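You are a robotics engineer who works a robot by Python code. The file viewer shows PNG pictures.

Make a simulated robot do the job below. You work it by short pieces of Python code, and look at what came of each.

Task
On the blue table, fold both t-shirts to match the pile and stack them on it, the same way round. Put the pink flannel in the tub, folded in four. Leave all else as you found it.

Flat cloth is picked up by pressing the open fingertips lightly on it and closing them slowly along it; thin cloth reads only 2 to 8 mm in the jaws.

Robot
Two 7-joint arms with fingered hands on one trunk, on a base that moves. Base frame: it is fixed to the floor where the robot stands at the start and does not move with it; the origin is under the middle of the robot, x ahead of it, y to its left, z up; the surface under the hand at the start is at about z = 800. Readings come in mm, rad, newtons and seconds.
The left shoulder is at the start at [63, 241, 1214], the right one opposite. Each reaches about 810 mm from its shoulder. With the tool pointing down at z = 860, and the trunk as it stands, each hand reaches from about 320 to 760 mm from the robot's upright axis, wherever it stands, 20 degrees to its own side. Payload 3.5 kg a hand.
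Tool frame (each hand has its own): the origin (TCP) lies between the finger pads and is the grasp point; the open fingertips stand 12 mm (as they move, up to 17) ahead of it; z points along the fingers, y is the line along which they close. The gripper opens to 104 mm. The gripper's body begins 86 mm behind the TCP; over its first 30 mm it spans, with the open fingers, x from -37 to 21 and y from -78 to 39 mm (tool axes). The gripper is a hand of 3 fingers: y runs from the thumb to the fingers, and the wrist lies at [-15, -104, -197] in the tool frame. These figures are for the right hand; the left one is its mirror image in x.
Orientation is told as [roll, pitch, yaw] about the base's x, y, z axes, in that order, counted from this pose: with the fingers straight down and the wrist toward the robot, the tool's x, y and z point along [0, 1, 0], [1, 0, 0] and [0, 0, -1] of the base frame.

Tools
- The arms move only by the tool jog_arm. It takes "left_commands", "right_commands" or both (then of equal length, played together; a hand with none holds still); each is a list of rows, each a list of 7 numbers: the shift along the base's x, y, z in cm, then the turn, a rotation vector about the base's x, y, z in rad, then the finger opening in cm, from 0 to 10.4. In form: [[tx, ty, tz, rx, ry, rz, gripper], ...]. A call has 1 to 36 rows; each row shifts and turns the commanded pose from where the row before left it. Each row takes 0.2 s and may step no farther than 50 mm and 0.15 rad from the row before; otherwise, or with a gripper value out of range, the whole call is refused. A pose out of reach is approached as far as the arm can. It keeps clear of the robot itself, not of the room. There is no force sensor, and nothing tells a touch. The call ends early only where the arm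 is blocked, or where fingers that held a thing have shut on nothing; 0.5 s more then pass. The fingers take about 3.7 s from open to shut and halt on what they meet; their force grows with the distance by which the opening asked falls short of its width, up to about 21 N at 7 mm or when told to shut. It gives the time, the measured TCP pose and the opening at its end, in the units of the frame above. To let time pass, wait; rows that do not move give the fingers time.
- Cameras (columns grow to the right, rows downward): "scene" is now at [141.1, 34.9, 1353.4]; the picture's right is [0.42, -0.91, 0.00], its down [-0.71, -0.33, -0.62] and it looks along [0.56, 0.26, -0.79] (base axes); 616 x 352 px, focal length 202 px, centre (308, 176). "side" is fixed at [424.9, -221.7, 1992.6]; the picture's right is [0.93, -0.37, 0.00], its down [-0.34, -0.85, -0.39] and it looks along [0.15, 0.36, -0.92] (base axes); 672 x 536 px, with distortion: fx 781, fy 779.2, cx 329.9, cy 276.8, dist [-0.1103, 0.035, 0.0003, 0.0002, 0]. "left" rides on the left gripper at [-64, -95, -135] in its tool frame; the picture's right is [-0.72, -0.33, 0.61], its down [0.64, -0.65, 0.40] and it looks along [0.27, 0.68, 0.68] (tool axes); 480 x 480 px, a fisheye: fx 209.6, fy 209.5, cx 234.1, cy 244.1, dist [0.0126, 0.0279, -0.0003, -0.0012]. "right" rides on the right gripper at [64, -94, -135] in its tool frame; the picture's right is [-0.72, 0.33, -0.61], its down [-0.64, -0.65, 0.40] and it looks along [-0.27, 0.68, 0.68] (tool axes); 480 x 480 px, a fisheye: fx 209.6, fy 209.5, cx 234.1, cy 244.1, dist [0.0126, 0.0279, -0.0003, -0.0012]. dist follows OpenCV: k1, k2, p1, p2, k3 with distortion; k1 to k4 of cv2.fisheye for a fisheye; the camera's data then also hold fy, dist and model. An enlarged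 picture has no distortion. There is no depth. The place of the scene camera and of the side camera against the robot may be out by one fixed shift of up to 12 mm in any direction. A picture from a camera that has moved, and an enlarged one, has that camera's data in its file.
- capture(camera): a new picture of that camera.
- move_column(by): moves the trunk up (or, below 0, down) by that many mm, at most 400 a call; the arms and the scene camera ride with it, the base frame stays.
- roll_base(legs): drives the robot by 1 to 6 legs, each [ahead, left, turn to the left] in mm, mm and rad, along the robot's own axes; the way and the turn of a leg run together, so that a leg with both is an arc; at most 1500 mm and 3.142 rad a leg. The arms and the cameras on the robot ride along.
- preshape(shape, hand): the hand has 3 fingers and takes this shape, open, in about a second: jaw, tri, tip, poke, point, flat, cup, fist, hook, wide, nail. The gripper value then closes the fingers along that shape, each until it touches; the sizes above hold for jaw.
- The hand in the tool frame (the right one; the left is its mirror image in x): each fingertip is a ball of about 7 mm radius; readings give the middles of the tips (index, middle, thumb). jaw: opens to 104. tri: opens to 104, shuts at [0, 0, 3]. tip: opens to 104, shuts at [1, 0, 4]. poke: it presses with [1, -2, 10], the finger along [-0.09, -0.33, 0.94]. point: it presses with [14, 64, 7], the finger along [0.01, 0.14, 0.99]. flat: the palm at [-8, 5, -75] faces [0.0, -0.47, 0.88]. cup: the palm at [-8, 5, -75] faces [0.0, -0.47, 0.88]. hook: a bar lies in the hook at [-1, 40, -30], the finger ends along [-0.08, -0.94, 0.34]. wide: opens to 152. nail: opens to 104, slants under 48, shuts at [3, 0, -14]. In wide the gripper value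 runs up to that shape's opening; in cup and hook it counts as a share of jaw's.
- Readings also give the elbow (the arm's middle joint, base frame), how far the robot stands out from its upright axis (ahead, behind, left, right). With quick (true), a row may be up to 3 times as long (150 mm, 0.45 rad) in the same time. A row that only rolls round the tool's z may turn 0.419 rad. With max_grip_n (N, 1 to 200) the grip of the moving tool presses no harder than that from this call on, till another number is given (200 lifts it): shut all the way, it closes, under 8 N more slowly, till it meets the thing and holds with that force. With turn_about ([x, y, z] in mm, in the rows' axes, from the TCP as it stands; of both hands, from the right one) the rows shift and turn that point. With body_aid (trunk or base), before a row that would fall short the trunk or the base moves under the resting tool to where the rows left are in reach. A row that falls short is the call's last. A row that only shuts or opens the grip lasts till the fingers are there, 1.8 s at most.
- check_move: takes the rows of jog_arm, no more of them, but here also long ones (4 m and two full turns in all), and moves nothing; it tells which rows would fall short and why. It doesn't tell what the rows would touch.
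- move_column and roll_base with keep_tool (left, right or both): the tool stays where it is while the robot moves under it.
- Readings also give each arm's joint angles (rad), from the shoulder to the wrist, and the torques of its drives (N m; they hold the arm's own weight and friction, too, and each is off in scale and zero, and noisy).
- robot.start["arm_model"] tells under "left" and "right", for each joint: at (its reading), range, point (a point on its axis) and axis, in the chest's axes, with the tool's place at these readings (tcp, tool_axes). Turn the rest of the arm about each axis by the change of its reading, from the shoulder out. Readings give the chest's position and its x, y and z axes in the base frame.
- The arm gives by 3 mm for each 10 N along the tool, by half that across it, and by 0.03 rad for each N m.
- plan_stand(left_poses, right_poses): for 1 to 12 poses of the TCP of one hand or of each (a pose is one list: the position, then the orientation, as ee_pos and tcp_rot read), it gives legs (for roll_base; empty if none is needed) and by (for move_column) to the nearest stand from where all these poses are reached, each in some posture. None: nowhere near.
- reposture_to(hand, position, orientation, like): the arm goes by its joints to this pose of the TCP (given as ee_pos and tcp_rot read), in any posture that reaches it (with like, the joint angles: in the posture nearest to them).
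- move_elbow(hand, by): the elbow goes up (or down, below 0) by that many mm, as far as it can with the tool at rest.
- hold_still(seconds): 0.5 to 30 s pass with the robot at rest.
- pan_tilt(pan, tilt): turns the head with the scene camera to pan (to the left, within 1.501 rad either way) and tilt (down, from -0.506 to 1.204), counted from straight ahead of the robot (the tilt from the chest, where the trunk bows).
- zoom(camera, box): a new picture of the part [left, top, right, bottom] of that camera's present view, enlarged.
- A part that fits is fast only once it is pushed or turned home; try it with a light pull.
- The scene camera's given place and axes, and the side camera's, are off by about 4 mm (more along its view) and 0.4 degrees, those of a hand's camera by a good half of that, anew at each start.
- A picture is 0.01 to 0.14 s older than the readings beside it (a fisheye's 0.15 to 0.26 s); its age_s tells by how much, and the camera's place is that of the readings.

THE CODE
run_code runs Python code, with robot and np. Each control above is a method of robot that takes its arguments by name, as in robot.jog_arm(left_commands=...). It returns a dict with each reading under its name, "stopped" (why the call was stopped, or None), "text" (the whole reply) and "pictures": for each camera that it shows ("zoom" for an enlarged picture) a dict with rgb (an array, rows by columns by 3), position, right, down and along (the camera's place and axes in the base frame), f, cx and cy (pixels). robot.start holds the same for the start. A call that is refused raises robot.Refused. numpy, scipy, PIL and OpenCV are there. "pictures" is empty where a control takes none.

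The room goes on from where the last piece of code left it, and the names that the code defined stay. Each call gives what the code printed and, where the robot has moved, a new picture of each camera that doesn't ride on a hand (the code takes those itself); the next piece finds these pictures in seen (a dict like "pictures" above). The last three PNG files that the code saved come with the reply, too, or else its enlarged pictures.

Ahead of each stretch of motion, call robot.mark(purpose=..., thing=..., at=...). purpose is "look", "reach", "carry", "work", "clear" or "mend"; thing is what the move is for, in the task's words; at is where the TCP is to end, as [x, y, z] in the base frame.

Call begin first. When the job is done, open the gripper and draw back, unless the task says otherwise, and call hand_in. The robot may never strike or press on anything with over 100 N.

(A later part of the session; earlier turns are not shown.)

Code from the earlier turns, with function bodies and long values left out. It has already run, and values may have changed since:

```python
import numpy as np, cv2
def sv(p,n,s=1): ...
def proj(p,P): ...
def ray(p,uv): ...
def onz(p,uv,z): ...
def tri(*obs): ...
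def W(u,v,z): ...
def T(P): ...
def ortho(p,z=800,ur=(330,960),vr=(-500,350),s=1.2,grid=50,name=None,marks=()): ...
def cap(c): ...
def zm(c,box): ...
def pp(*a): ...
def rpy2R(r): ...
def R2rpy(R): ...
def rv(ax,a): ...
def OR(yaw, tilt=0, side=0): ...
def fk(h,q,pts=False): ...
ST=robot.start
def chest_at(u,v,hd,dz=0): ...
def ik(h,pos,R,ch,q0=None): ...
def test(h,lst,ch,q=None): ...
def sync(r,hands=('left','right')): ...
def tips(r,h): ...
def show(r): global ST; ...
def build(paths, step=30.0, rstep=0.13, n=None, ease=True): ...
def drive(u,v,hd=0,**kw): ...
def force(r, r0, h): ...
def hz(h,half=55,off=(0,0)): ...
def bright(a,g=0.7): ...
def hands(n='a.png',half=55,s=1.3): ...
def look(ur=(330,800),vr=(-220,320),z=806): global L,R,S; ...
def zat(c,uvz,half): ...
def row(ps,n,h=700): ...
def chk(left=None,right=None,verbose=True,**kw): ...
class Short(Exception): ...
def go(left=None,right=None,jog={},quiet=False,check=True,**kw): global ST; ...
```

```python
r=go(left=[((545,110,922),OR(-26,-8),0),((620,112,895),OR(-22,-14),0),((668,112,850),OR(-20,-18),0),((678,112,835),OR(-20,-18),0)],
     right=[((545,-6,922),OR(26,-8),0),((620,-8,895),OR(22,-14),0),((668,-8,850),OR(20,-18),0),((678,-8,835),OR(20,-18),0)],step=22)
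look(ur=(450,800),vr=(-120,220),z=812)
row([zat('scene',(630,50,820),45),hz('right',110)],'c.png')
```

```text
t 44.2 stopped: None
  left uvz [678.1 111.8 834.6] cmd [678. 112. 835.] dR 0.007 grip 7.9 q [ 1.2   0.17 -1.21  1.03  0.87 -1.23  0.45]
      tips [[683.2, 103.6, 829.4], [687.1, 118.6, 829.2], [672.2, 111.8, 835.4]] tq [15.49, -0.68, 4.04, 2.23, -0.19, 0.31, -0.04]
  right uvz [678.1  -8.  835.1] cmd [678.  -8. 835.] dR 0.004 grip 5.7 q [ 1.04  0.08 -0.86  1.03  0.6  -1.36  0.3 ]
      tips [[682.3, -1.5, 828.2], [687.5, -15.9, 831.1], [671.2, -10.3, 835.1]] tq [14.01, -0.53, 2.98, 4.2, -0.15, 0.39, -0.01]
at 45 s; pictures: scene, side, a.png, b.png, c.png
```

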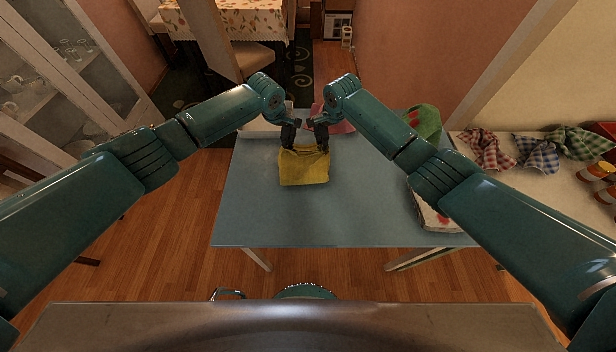

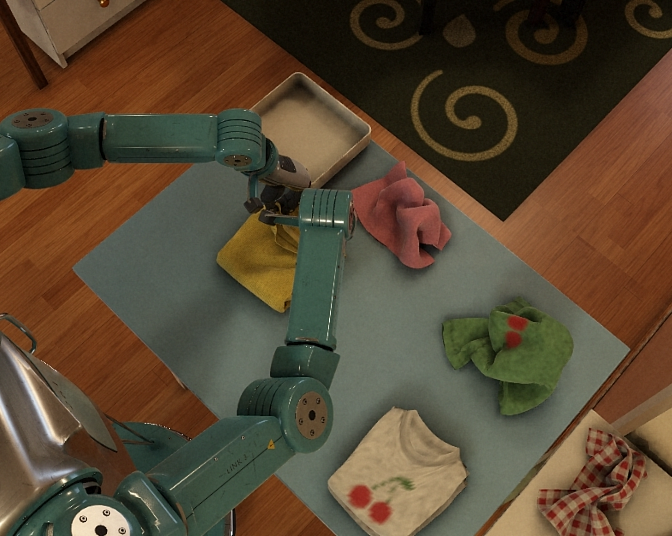

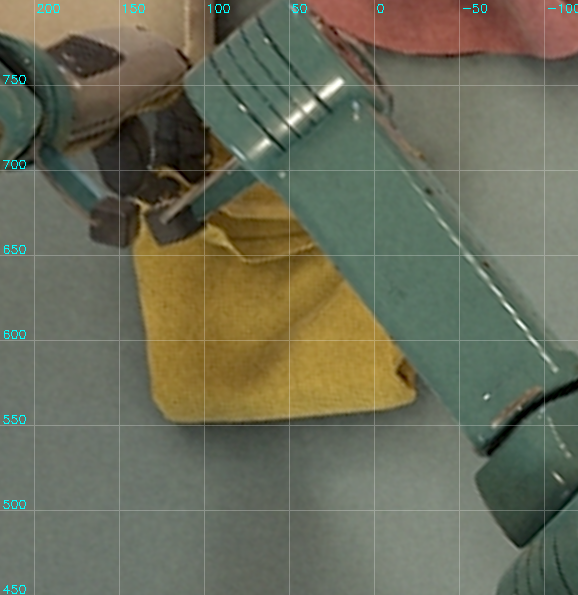

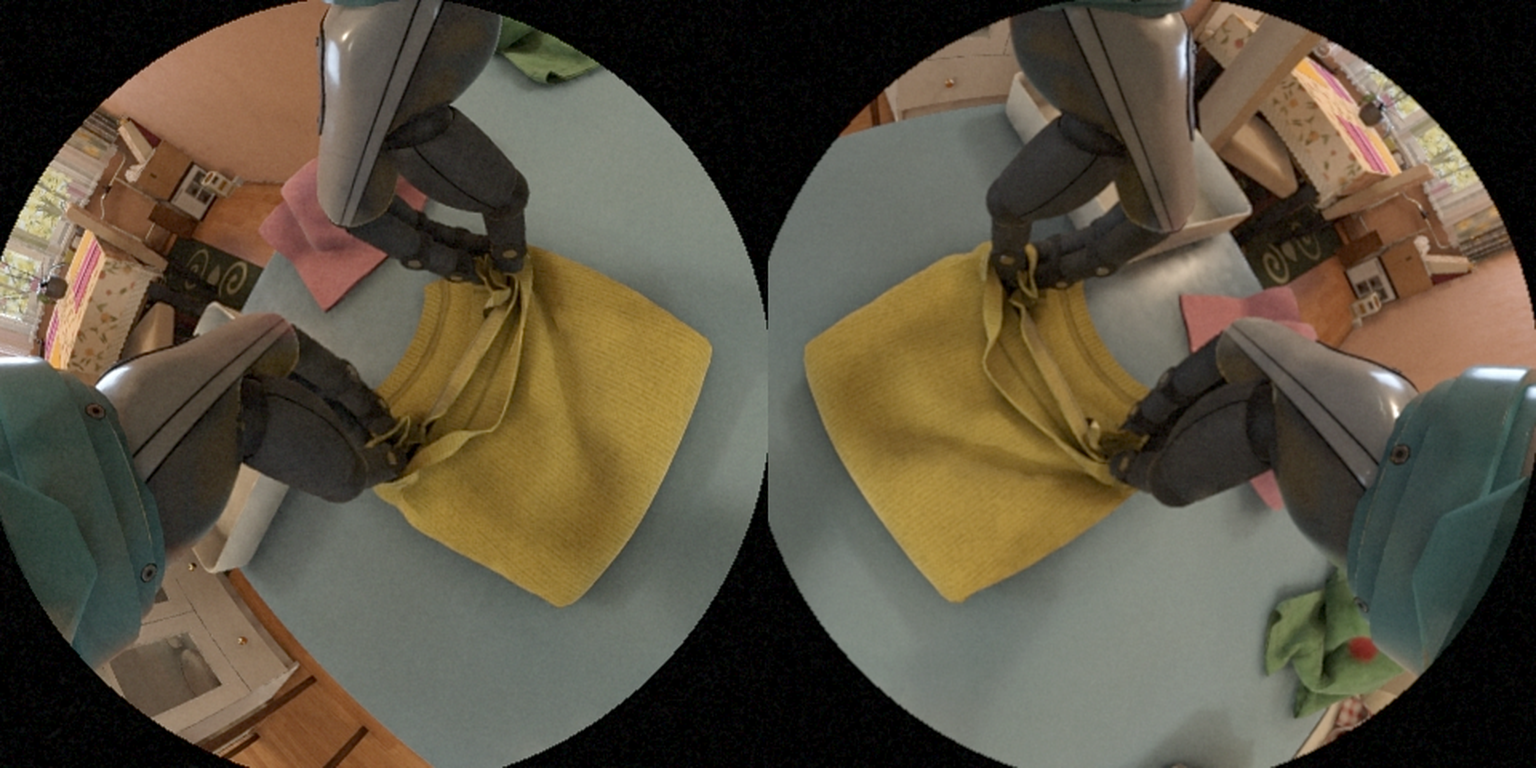

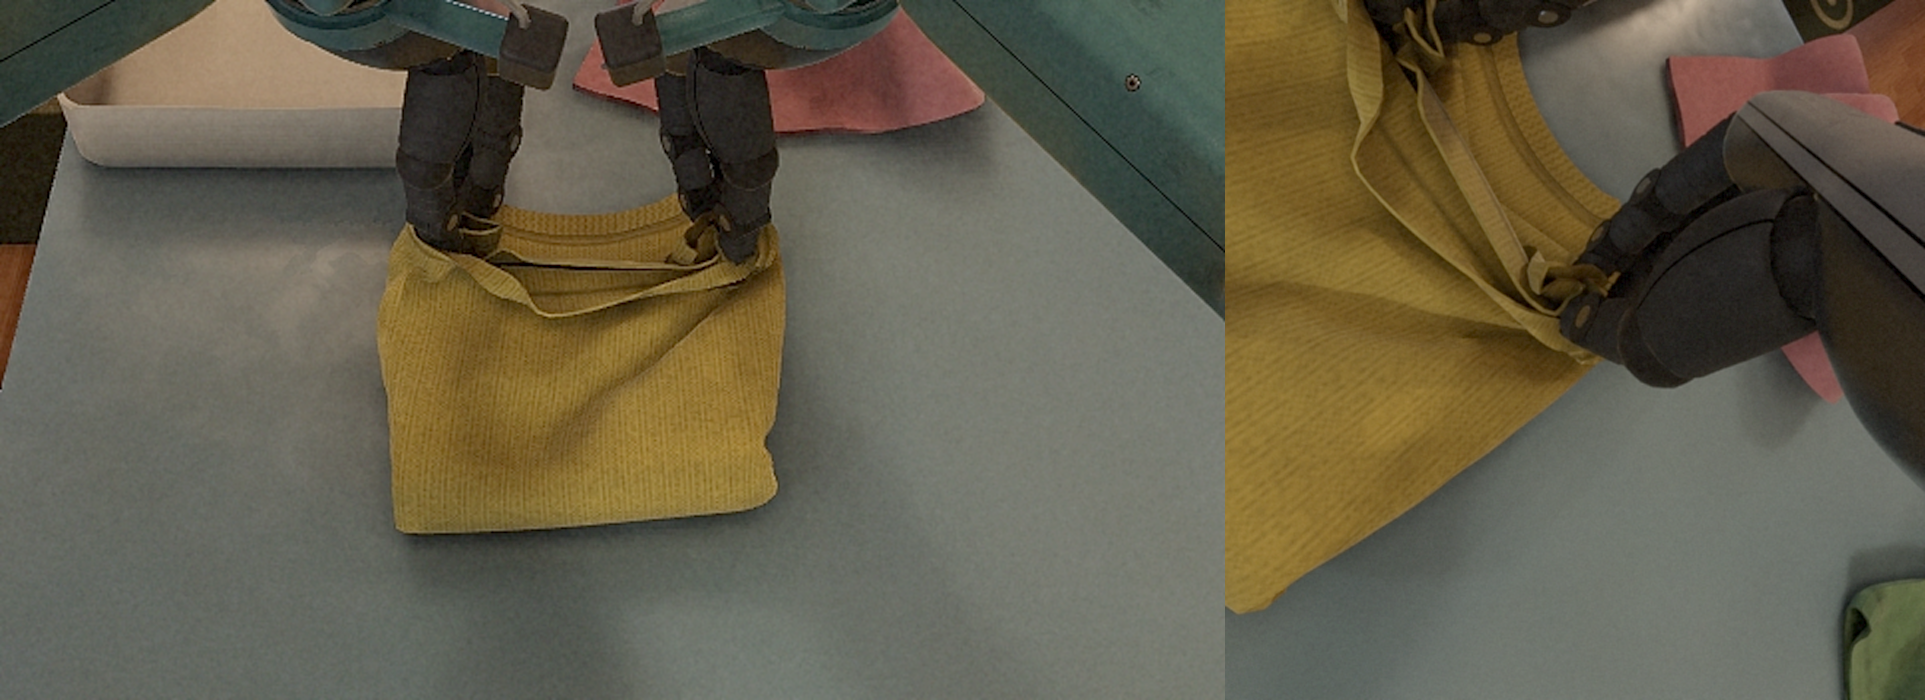

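```python
robot.mark(purpose='clear',thing='yellow t-shirt',at=W(620,0,920).tolist())
r=go(left=[((684,108,836),OR(-22,-15),22)],right=[((682,-7,836),OR(22,-15),22)],n=5,ease=False,quiet=True)
r=go(left=[((694,112,868),OR(-24,-10),28),((640,220,930),OR(-25,0),40),((560,300,960),OR(-20,0),50)],
     right=[((692,-9,868),OR(24,-10),28),((620,-5,905),OR(12,5),44),((545,20,890),OR(5,22),58)],step=36)
look(ur=(450,800),vr=(-120,220),z=815)
row([zat('scene',(630,50,820),40),hz('right',110)],'c.png')
```

```text
t 48.6 stopped: None
  left uvz [559.4 299.9 959.7] cmd [560. 300. 960.] dR 0.005 grip 48.6 q [ 1.02  1.17 -1.    2.2   0.95 -1.14  0.66]
      tips [[587.0, 283.5, 955.4], [592.8, 299.1, 955.7], [529.4, 310.8, 956.6]] tq [9.62, 4.27, 5.78, 0.74, -0.14, 0.34, -0.02]
  right uvz [544.3  20.2 890.4] cmd [545.  20. 890.] dR 0.004 grip 57.0 q [ 0.53  0.33 -1.11  2.13 -0.38 -1.49  1.05]
      tips [[579.1, 29.2, 900.0], [580.7, 12.3, 900.3], [511.8, 17.7, 874.3]] tq [7.98, -0.51, 2.82, 4.7, -0.55, 0.39, -0.05]
at 49 s; pictures: scene, side, a.png, b.png, c.png
```

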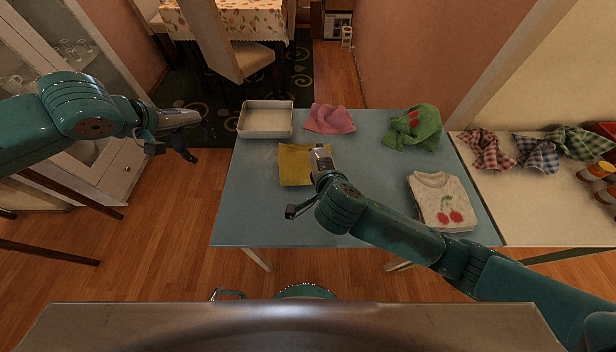

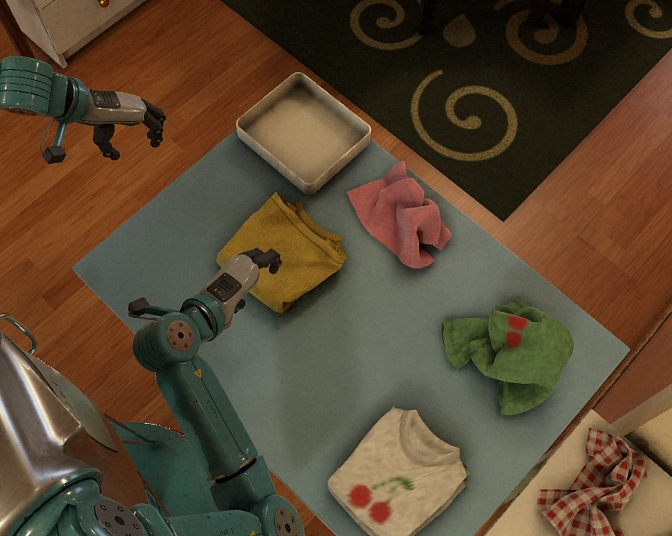

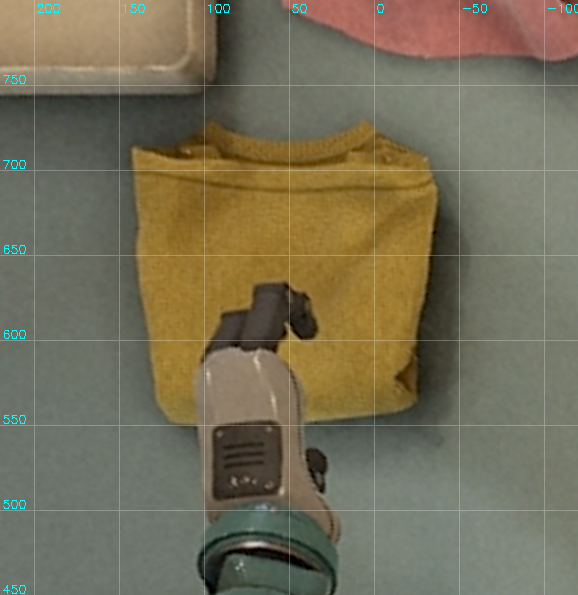

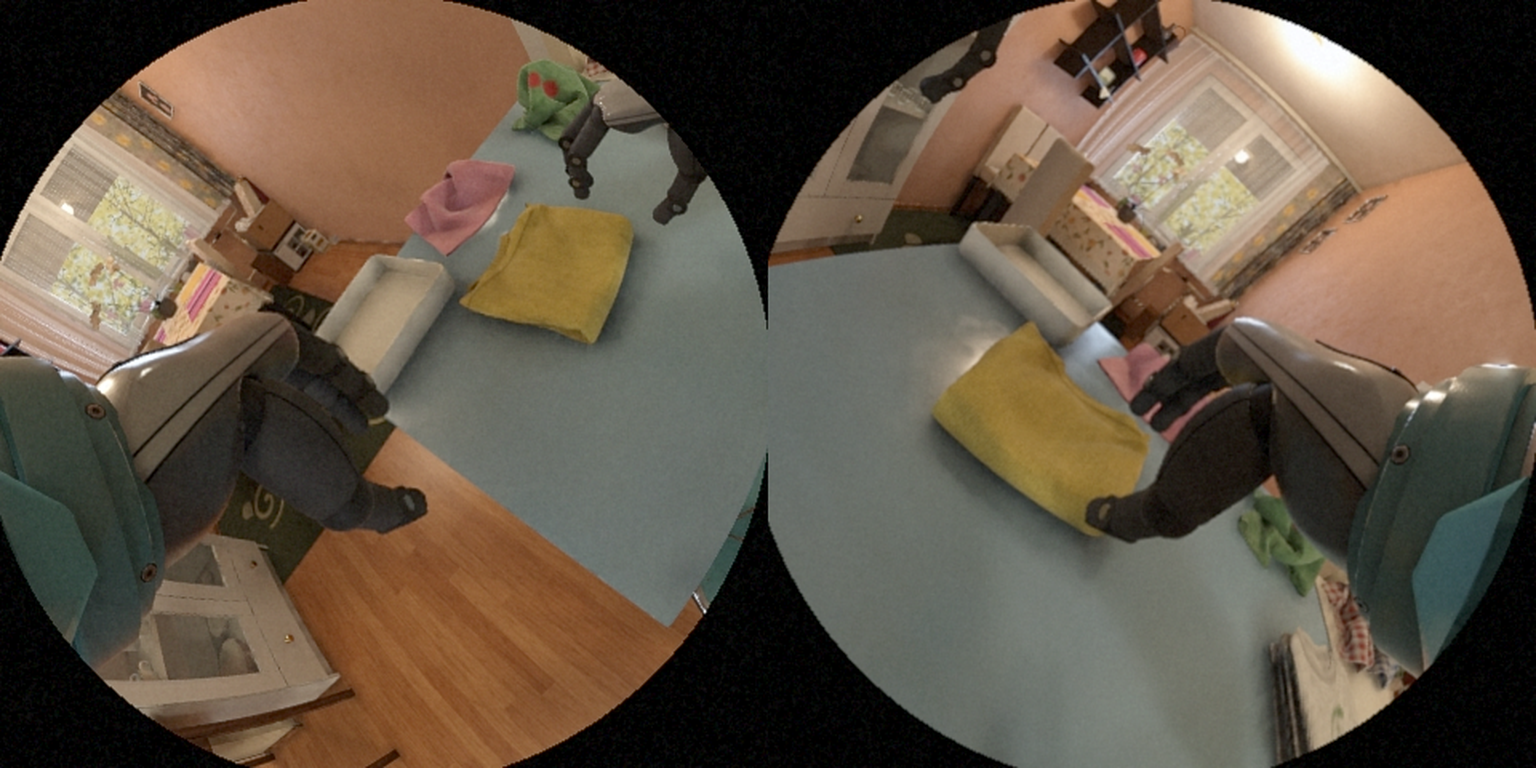

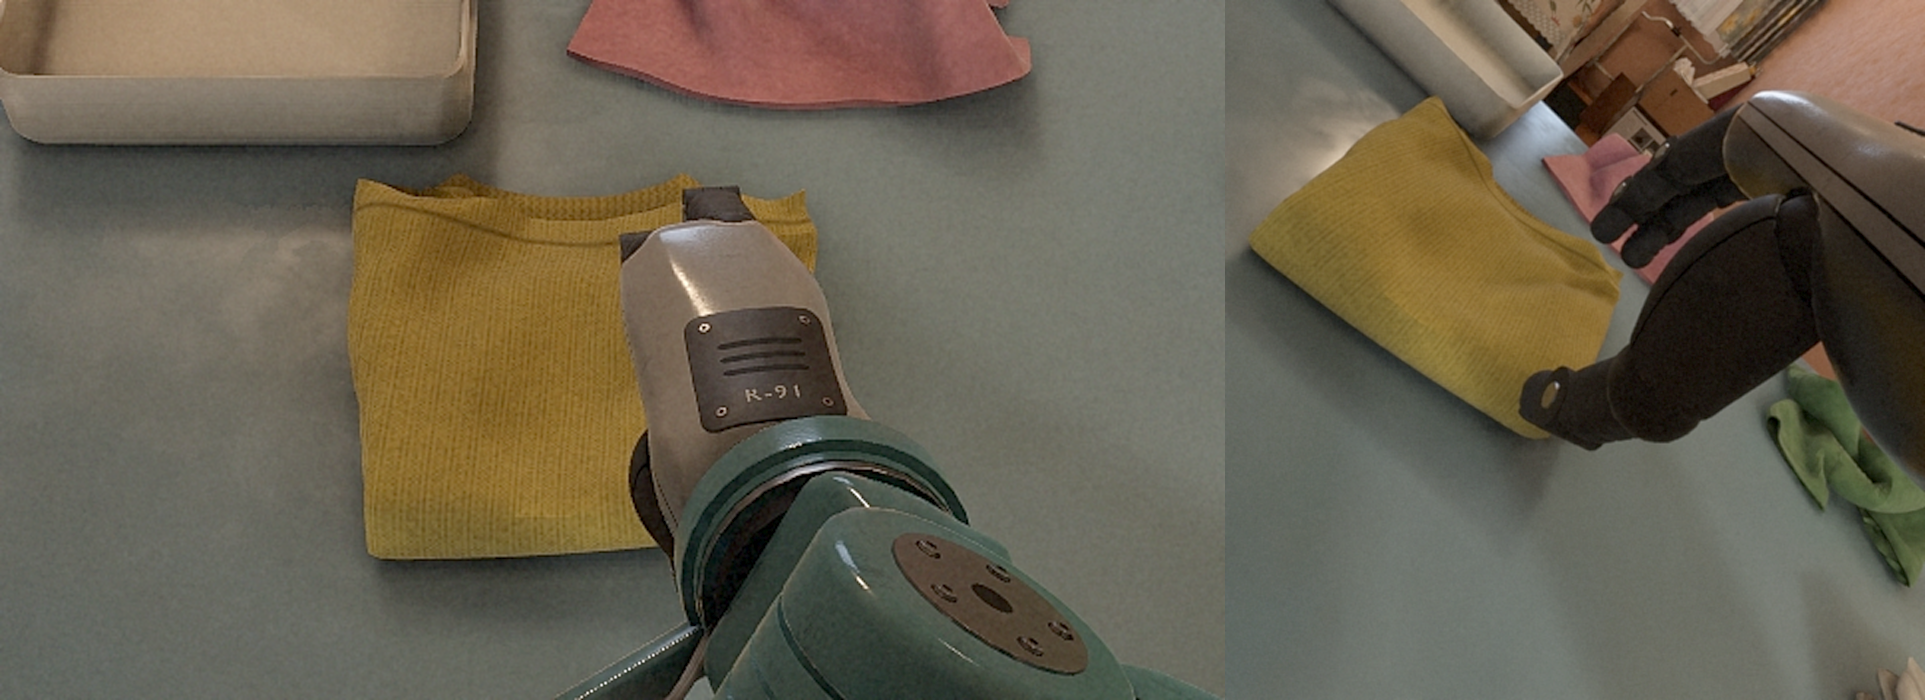

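```python
pa=zat('left',(630,70,812),60);pb=zat('side',(630,50,812),75);pc=zat('right',(600,60,812),75)
row([pa,pc],'a.png',900);row([pb],'b.png',900)
```

```text
at 49 s; pictures: a.png, b.png
```

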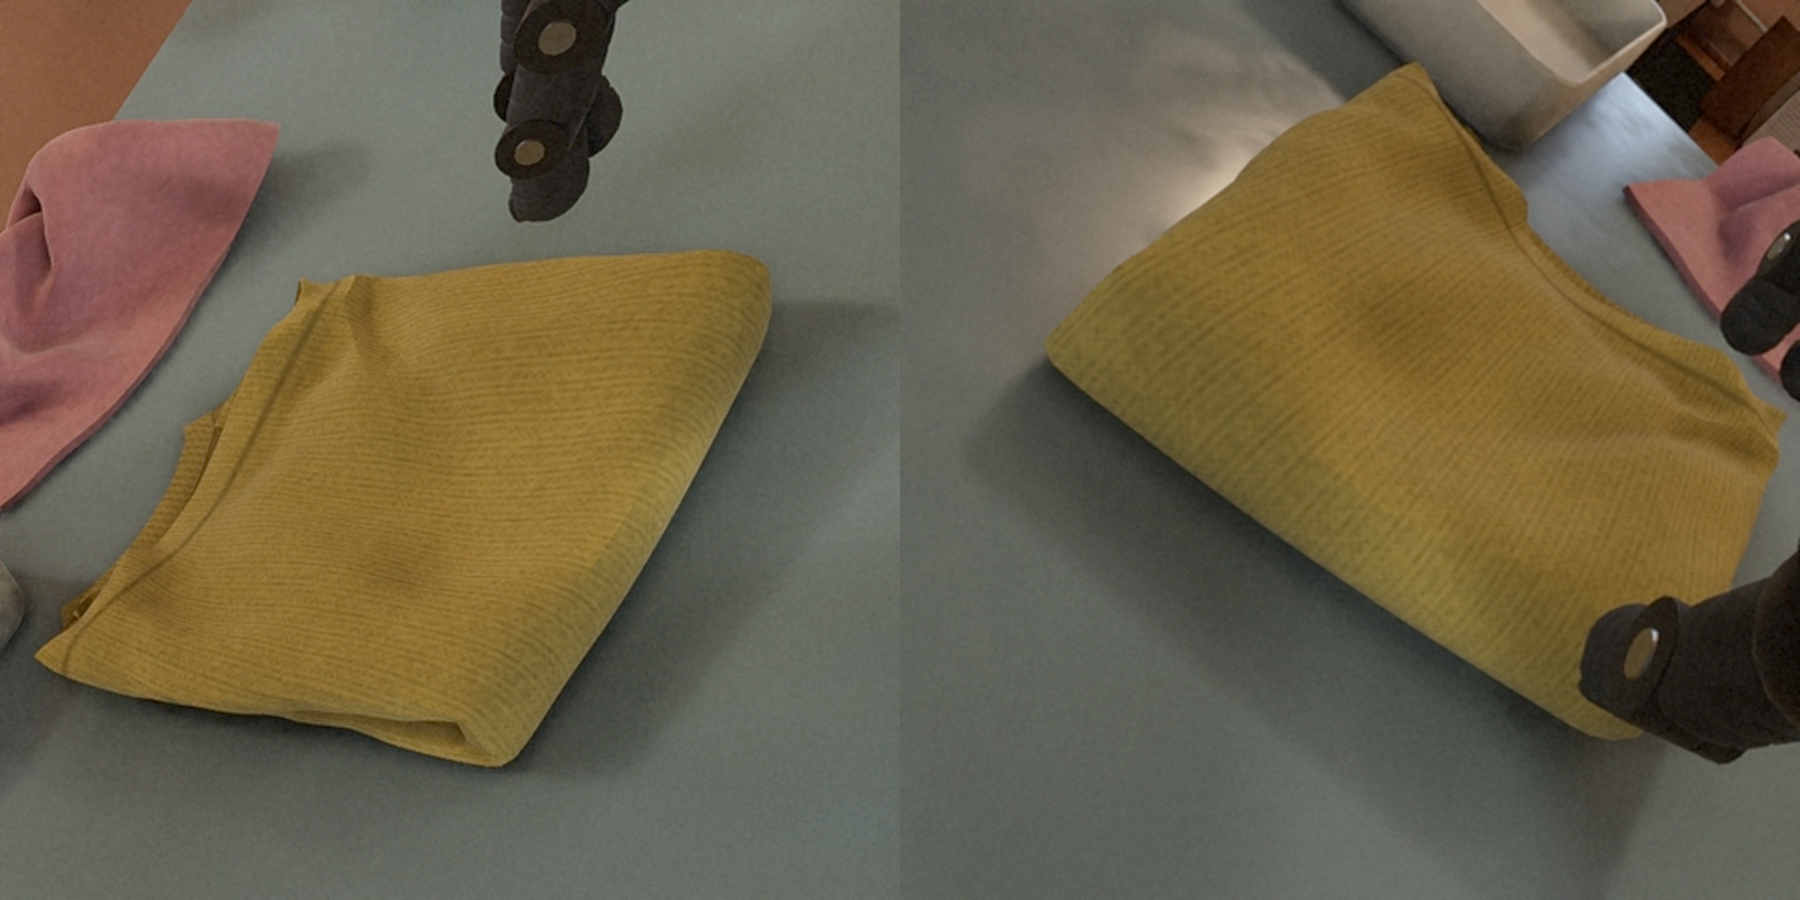

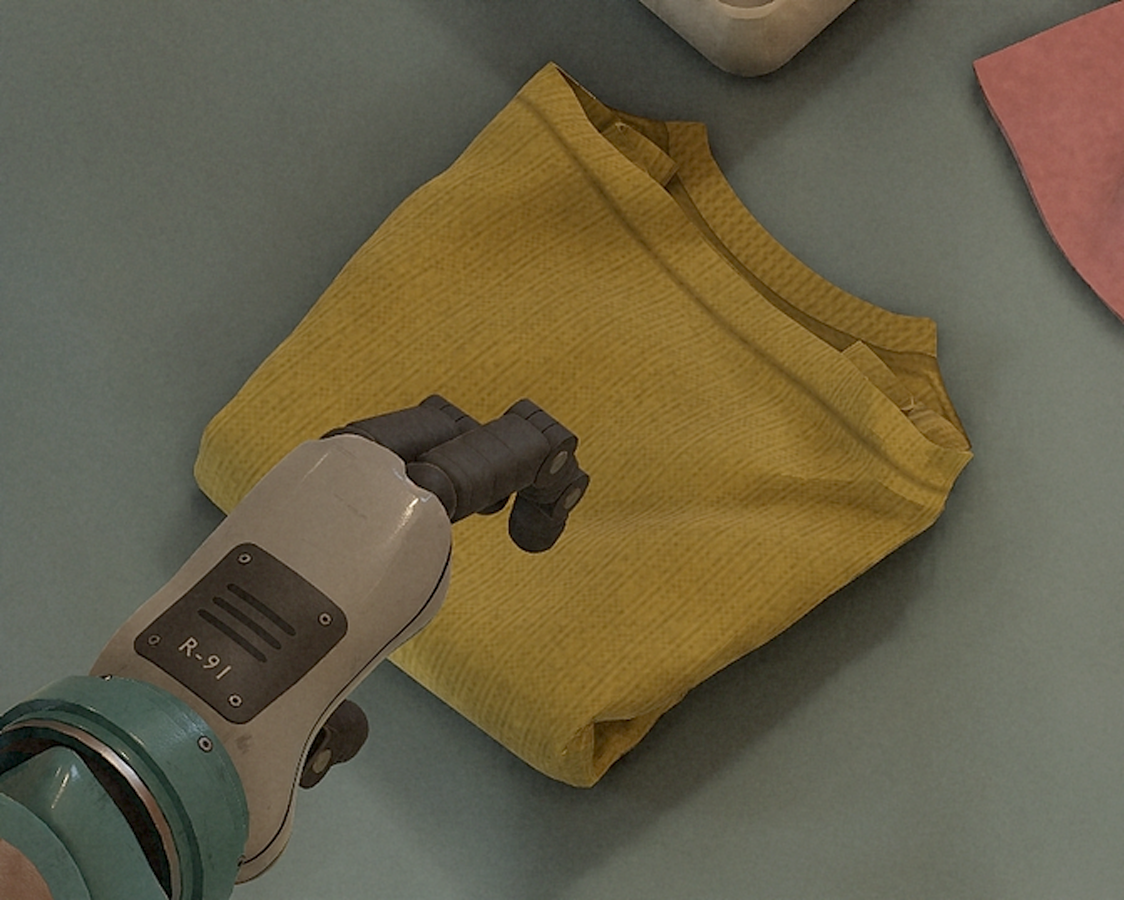

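```python
def sc(p,xy,h,x0=0):
    k=h/p['rgb'].shape[0]; return (p,((xy[0]-x0)/k,xy[1]/k))
pp(sc(pa,(36,657),900),sc(pb,(553,62),900),sc(pc,(1417,64),900,900))
pp(sc(pa,(301,280),900),sc(pb,(972,452),900),sc(pc,(1786,413),900,900))
pp(sc(pa,(505,765),900),sc(pb,(196,472),900),sc(pc,(1046,348),900,900))
pp(sc(pa,(465,722),900),sc(pb,(203,432),900))
pp(sc(pa,(184,428),900),sc(pb,(936,319),900))
ch=(np.array(ST['chest position']),np.array(ST['chest axes']).T)
q=np.array(ST['right_joint angles'])
q=test('right',[(570,52,825,0,35),(575,52,900,0,15),(570,30,1000,10,0),(570,-100,1020,70,-20),(580,-220,1020,130,-30),(590,-335,1000,180,-35),(540,-335,960,180,-45),(480,-335,900,180,-55),(435,-335,850,180,-65),(435,-335,850,180,-45)],ch,q)
```

```text
[710.  137.5 823.3] [1.9 0.7 1.7]
[703.7 -34.7 825.2] [1.1 0.4 0.8]
[554.4 124.7 801.7] [2.1 1.8 0.5]
[561.5 124.3 819.7] [0.5 0.5]
[736.4   9.5 797.6] [0.5 0.5]
right (570, 52, 825, 0, 35) [ 0.35  0.16 -1.11  1.73 -0.9  -1.19  1.31] err 0.0 0.000 margin 0.56 elbow [ 244. -212.  923.]
right (575, 52, 900, 0, 15) [ 0.54  0.06 -0.94  1.94 -0.35 -1.59  0.89] err 0.0 0.000 margin 0.42 elbow [ 301. -185.  945.]
right (570, 30, 1000, 10, 0) [ 1.59  0.41 -1.52  2.01  0.85 -1.52  1.42] err 0.0 0.000 margin 0.48 elbow [ 449. -282. 1186.]
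right (570, -100, 1020, 70, -20) [ 1.68  0.7  -1.46  1.75  1.63 -1.38 -0.17] err 0.0 0.000 margin 0.63 elbow [ 412. -361. 1213.]
right (580, -220, 1020, 130, -30) [ 1.82  0.84 -1.65  1.7   1.78 -1.56 -1.41] err 0.0 0.000 margin 0.45 elbow [ 382. -395. 1239.]
right (590, -335, 1000, 180, -35) [ 1.77  1.13 -1.65  1.73  1.62 -1.59 -2.55] err 0.0 0.000 margin 0.42 elbow [ 315. -450. 1223.]
right (540, -335, 960, 180, -45) [ 1.48  1.38 -1.48  2.09  1.39 -1.39 -2.42] err 0.0 0.000 margin 0.42 elbow [ 246. -480. 1198.]
right (480, -335, 900, 180, -55) [ 0.94  1.59 -1.32  2.35  0.95 -1.02 -2.2 ] err 0.0 0.000 margin 0.16 elbow [ 183. -491. 1204.]
right (435, -335, 850, 180, -65) [ 0.45  1.63 -1.27  2.4   0.2  -0.77 -1.7 ] err 0.0 0.000 margin 0.12 elbow [ 173. -492. 1208.]
right (435, -335, 850, 180, -45) [ 0.55  1.55 -1.05  2.31  0.99 -1.05 -2.23] err 0.0 0.000 margin 0.20 elbow [ 188. -490. 1191.]
at 49 s; pictures: none, as the robot has not moved
```

```python
robot.mark(purpose='reach',thing='folded yellow t-shirt',at=W(571,54,822).tolist())
r=go(right=[((564,54,850),OR(2,18),52),((571,54,821.5),OR(2,18),52)],step=20)
a=hz('right',70);b=zat('left',(575,55,815),45)
robot.mark(purpose='work',thing='folded yellow t-shirt, grip the fold',at=W(587,54,816).tolist())
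r=go(right=[((580,54,817),OR(2,22),26),((587,54,815),OR(2,28),0)],n=10,ease=False,jog=dict(max_grip_n=15))
c=hz('right',70);d=zat('left',(575,55,815),45)
row([a,b],'a.png');row([c,d],'b.png')
```

```text
t 50.2 stopped: None
  left uvz [559.5 299.8 960.1] cmd [560. 300. 960.] dR 0.004 grip 48.6 q [ 1.02  1.16 -1.    2.2   0.95 -1.14  0.66]
      tips [[587.1, 283.5, 955.8], [592.9, 299.1, 956.1], [529.5, 310.7, 957.0]] tq [8.78, 4.15, 5.42, 0.52, -0.35, 0.5, 0.05]
  right uvz [570.7  54.3 822.5] cmd [571.   54.  821.5] dR 0.005 grip 51.9 q [ 0.54  0.18 -1.12  1.78 -0.4  -1.36  1.14]
      tips [[603.8, 61.8, 829.6], [604.2, 44.2, 829.1], [538.9, 53.1, 808.4]] tq [7.76, -1.57, 2.08, 3.67, -0.46, 0.23, -0.05]
t 52.6 stopped: None
  left uvz [559.6 299.9 959.8] cmd [560. 300. 960.] dR 0.004 grip 48.6 q [ 1.02  1.16 -1.    2.2   0.95 -1.14  0.66]
      tips [[587.3, 283.5, 955.5], [593.0, 299.1, 955.8], [529.6, 310.8, 956.7]] tq [9.12, 4.26, 5.61, 0.93, -0.29, 0.42, 0.03]
  right uvz [586.3  54.5 815.2] cmd [587.  54. 815.] dR 0.007 grip 11.0 q [ 0.51  0.2  -1.18  1.7  -0.63 -1.24  1.28]
      tips [[596.4, 60.4, 817.6], [597.4, 44.0, 817.6], [581.3, 55.0, 813.7]] tq [7.3, -1.58, 2.38, 4.5, -0.4, 0.24, -0.03]
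at 53 s; pictures: scene, side, a.png, b.png
```

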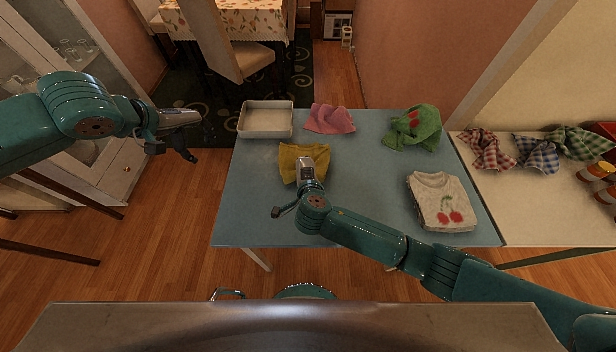

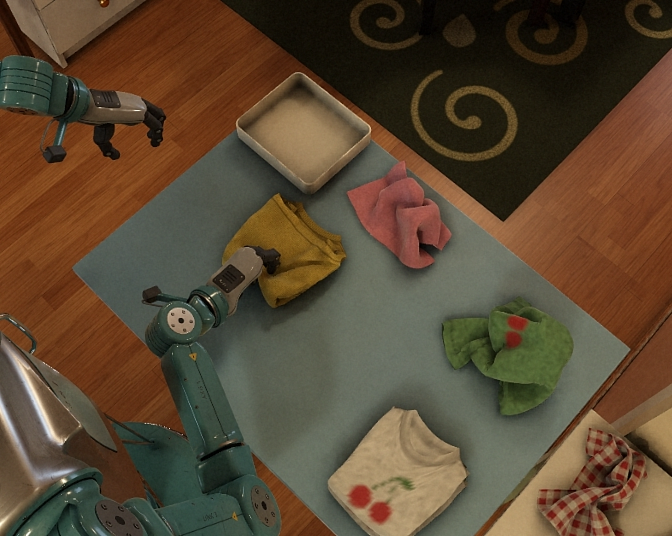

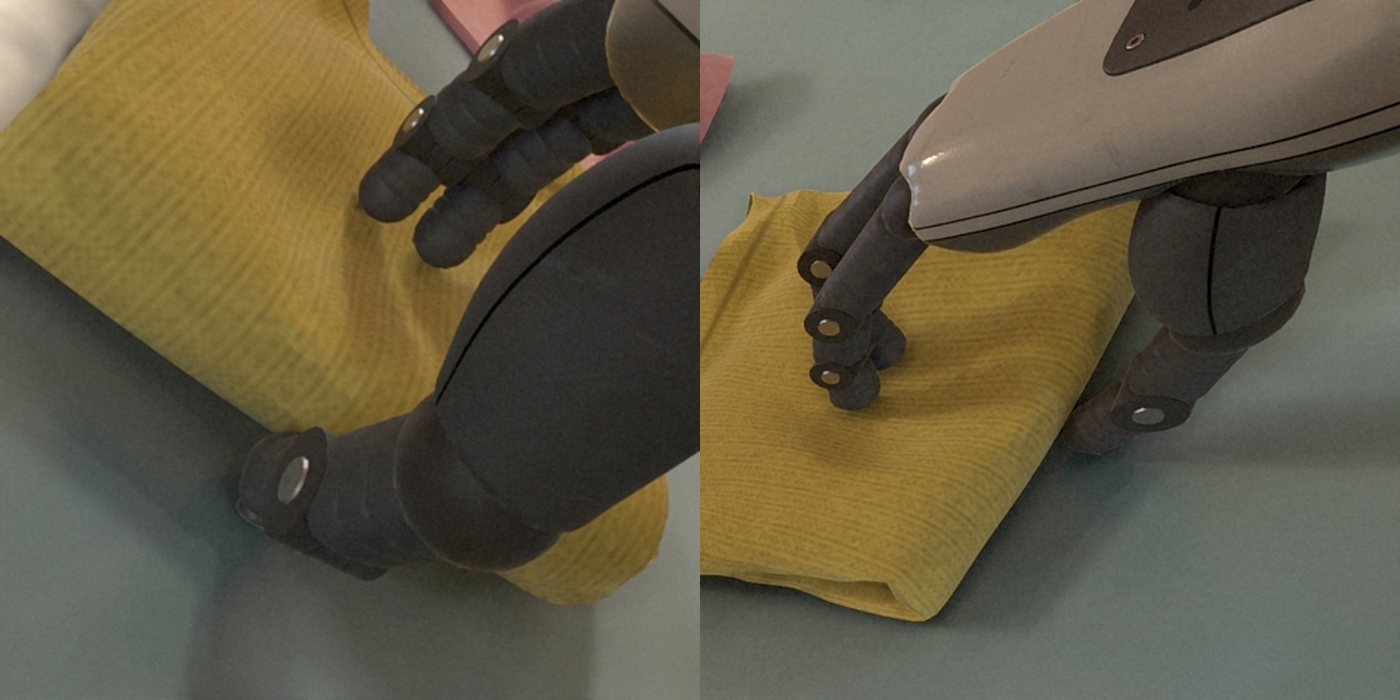

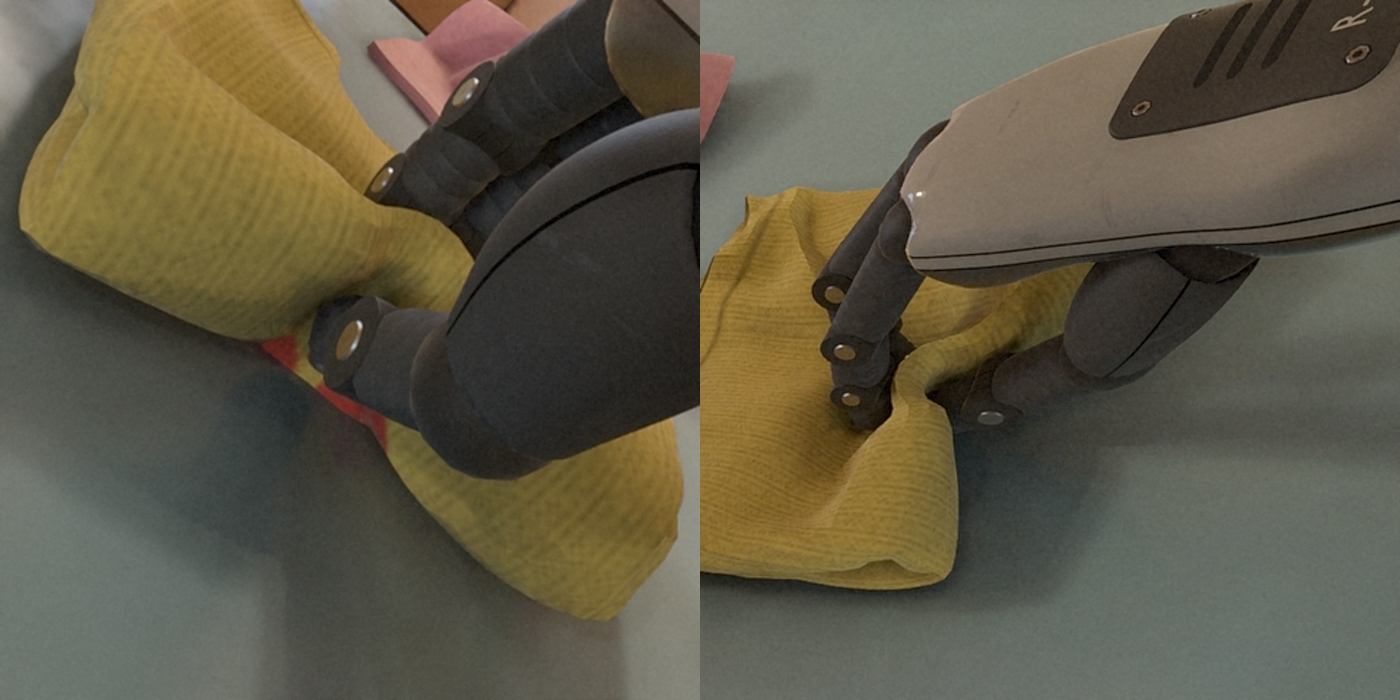

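```python
robot.mark(purpose='carry',thing='folded yellow t-shirt onto the pile',at=W(440,-335,850).tolist())
p1=[((595,54,870),OR(2,22),0),((610,50,950),OR(2,8),0),((600,20,1000),OR(12,-2),0)]
p2=[((585,-90,1015),OR(68,-18),0),((590,-220,1015),OR(128,-28),0),((600,-335,1005),OR(180,-35),0)]
print(chk(right=p1+p2,step=30,rstep=0.14))
r=go(right=p1,step=28)
a=zat('left',(600,20,930),70);b=zat('scene',(600,20,930),50)
row([a,b],'a.png')
```

```text
30 rows: OK
True
t 54.9 stopped: None
  left uvz [559.7 299.9 959.9] cmd [560. 300. 960.] dR 0.004 grip 48.6 q [ 1.02  1.16 -1.    2.2   0.96 -1.14  0.66]
      tips [[587.4, 283.6, 955.6], [593.1, 299.2, 955.9], [529.8, 310.8, 956.8]] tq [8.77, 4.16, 5.6, 0.57, -0.31, 0.46, 0.05]
  right uvz [ 599.6   19.6 1000.5] cmd [ 600.   20. 1000.] dR 0.006 grip 6.6 q [ 1.02  0.18 -0.82  1.89  0.44 -1.85  0.76]
      tips [[607.1, 27.3, 995.7], [609.4, 11.6, 996.7], [593.8, 19.4, 999.3]] tq [11.84, -1.22, 3.76, 2.62, -0.38, 0.52, 0.0]
at 55 s; pictures: scene, side, a.png
```

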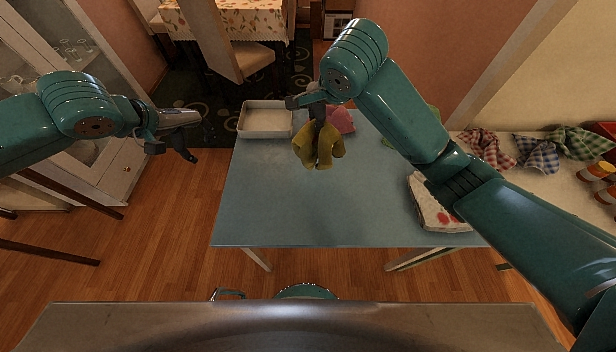

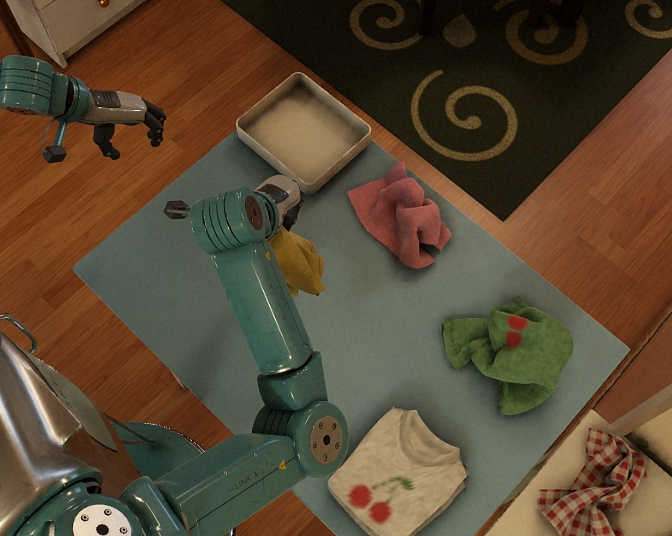

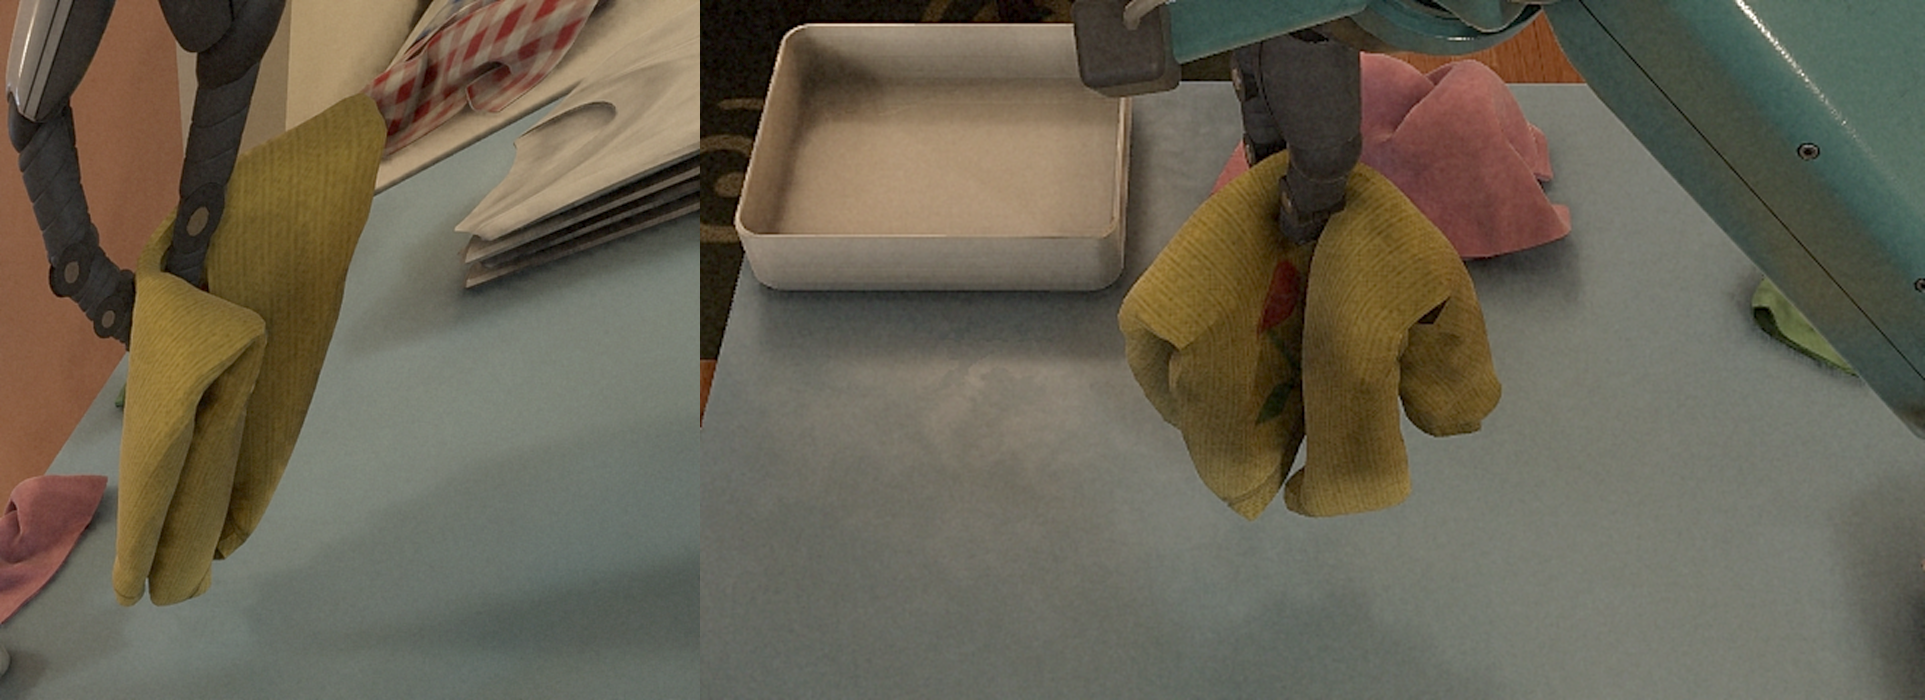

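```python
p2=[((585,-90,1020),OR(68,-16),0),((590,-220,1025),OR(128,-28),0),((592,-335,1015),OR(180,-38),0)]
r=go(right=p2,step=30,rstep=0.14)
a=zat('left',(590,-335,930),50);b=zat('scene',(590,-335,930),50)
row([a,b],'a.png');row([zat('side',(590,-335,930),100),cap('right')],'b.png')
```

```text
t 62.0 stopped: None
  left uvz [559.7 299.9 959.7] cmd [560. 300. 960.] dR 0.004 grip 48.6 q [ 1.02  1.16 -1.    2.2   0.96 -1.14  0.66]
      tips [[587.4, 283.6, 955.4], [593.1, 299.2, 955.7], [529.8, 310.8, 956.6]] tq [9.37, 4.08, 5.45, 0.87, -0.27, 0.38, 0.03]
  right uvz [ 592.  -334.4 1015. ] cmd [ 592. -335. 1015.] dR 0.007 grip 5.3 q [ 1.42  1.14 -1.15  1.78  1.48 -1.74 -2.54]
      tips [[587.7, -340.3, 1005.8], [588.5, -323.9, 1008.3], [597.5, -336.1, 1017.8]] tq [10.28, 2.6, 5.54, 0.29, -0.07, -0.08, -0.06]
at 63 s; pictures: scene, side, a.png, b.png
```

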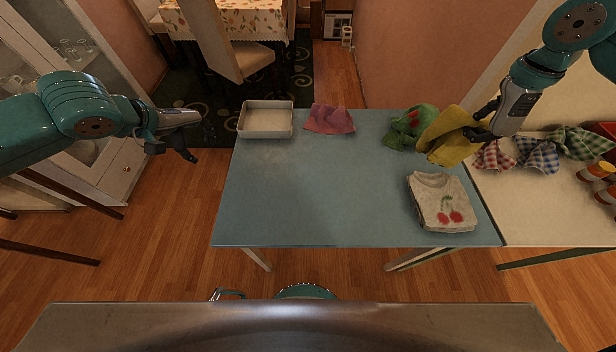

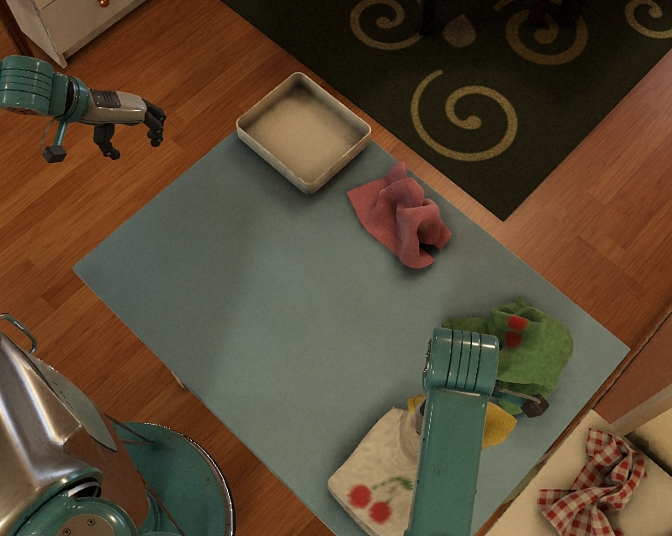

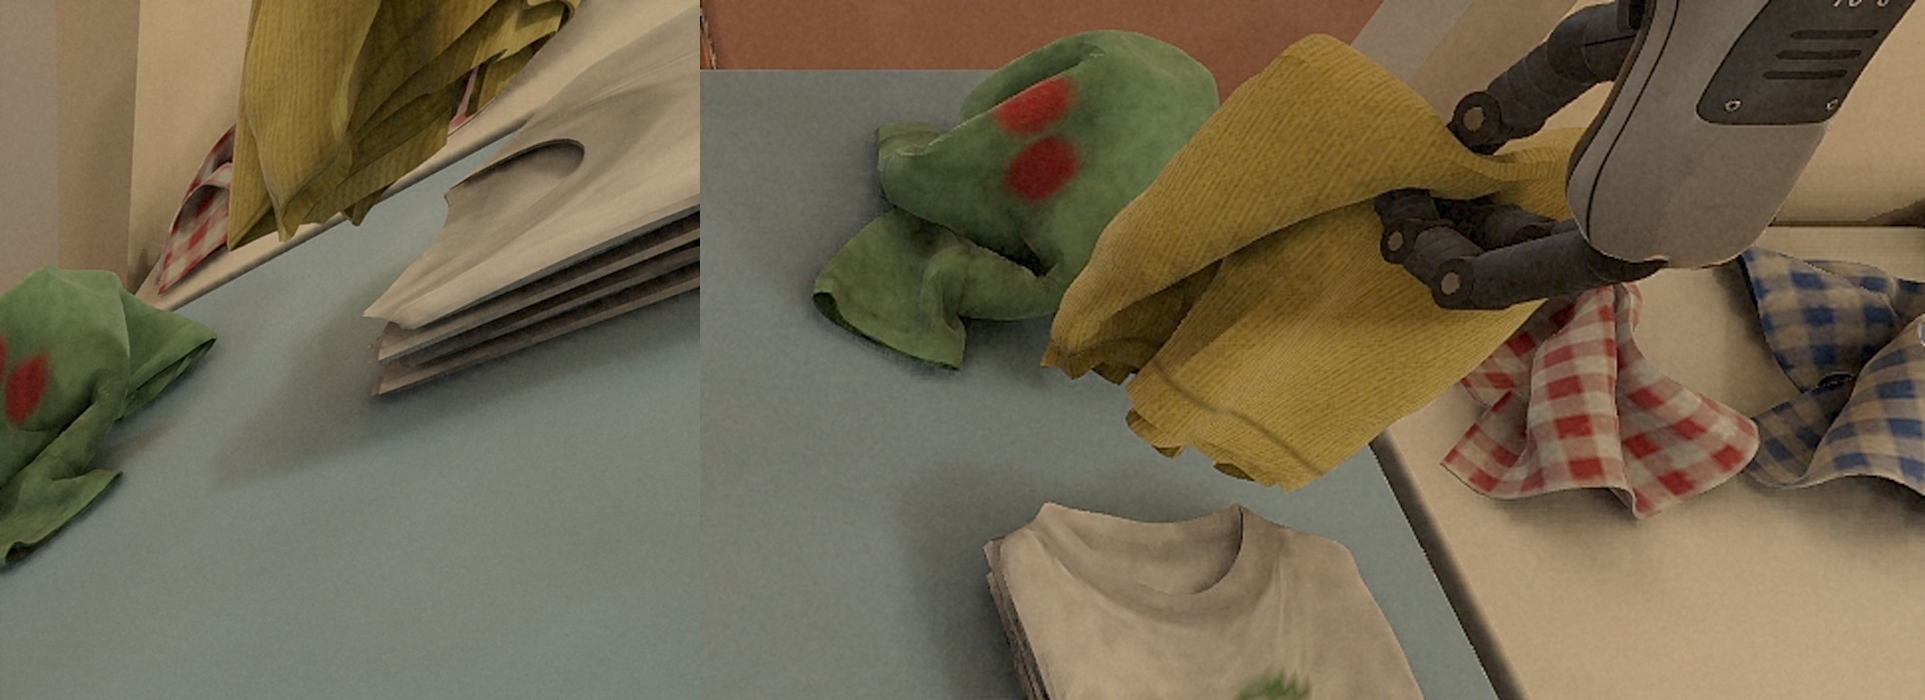

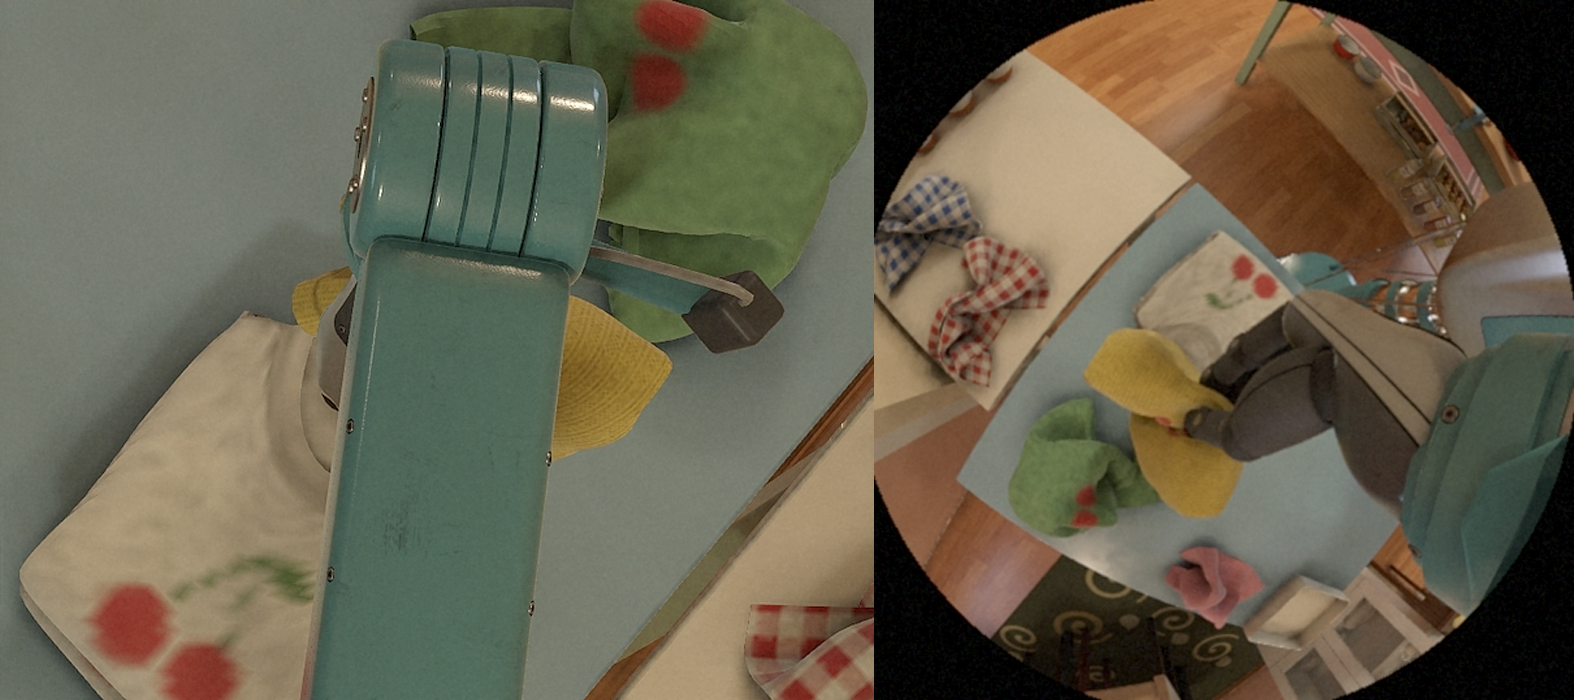

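```python
a=zat('left',(590,-335,950),60);c=zat('right',(600,-335,960),85)
row([a,c],'a.png',850)
```

```text
at 63 s; pictures: a.png
```

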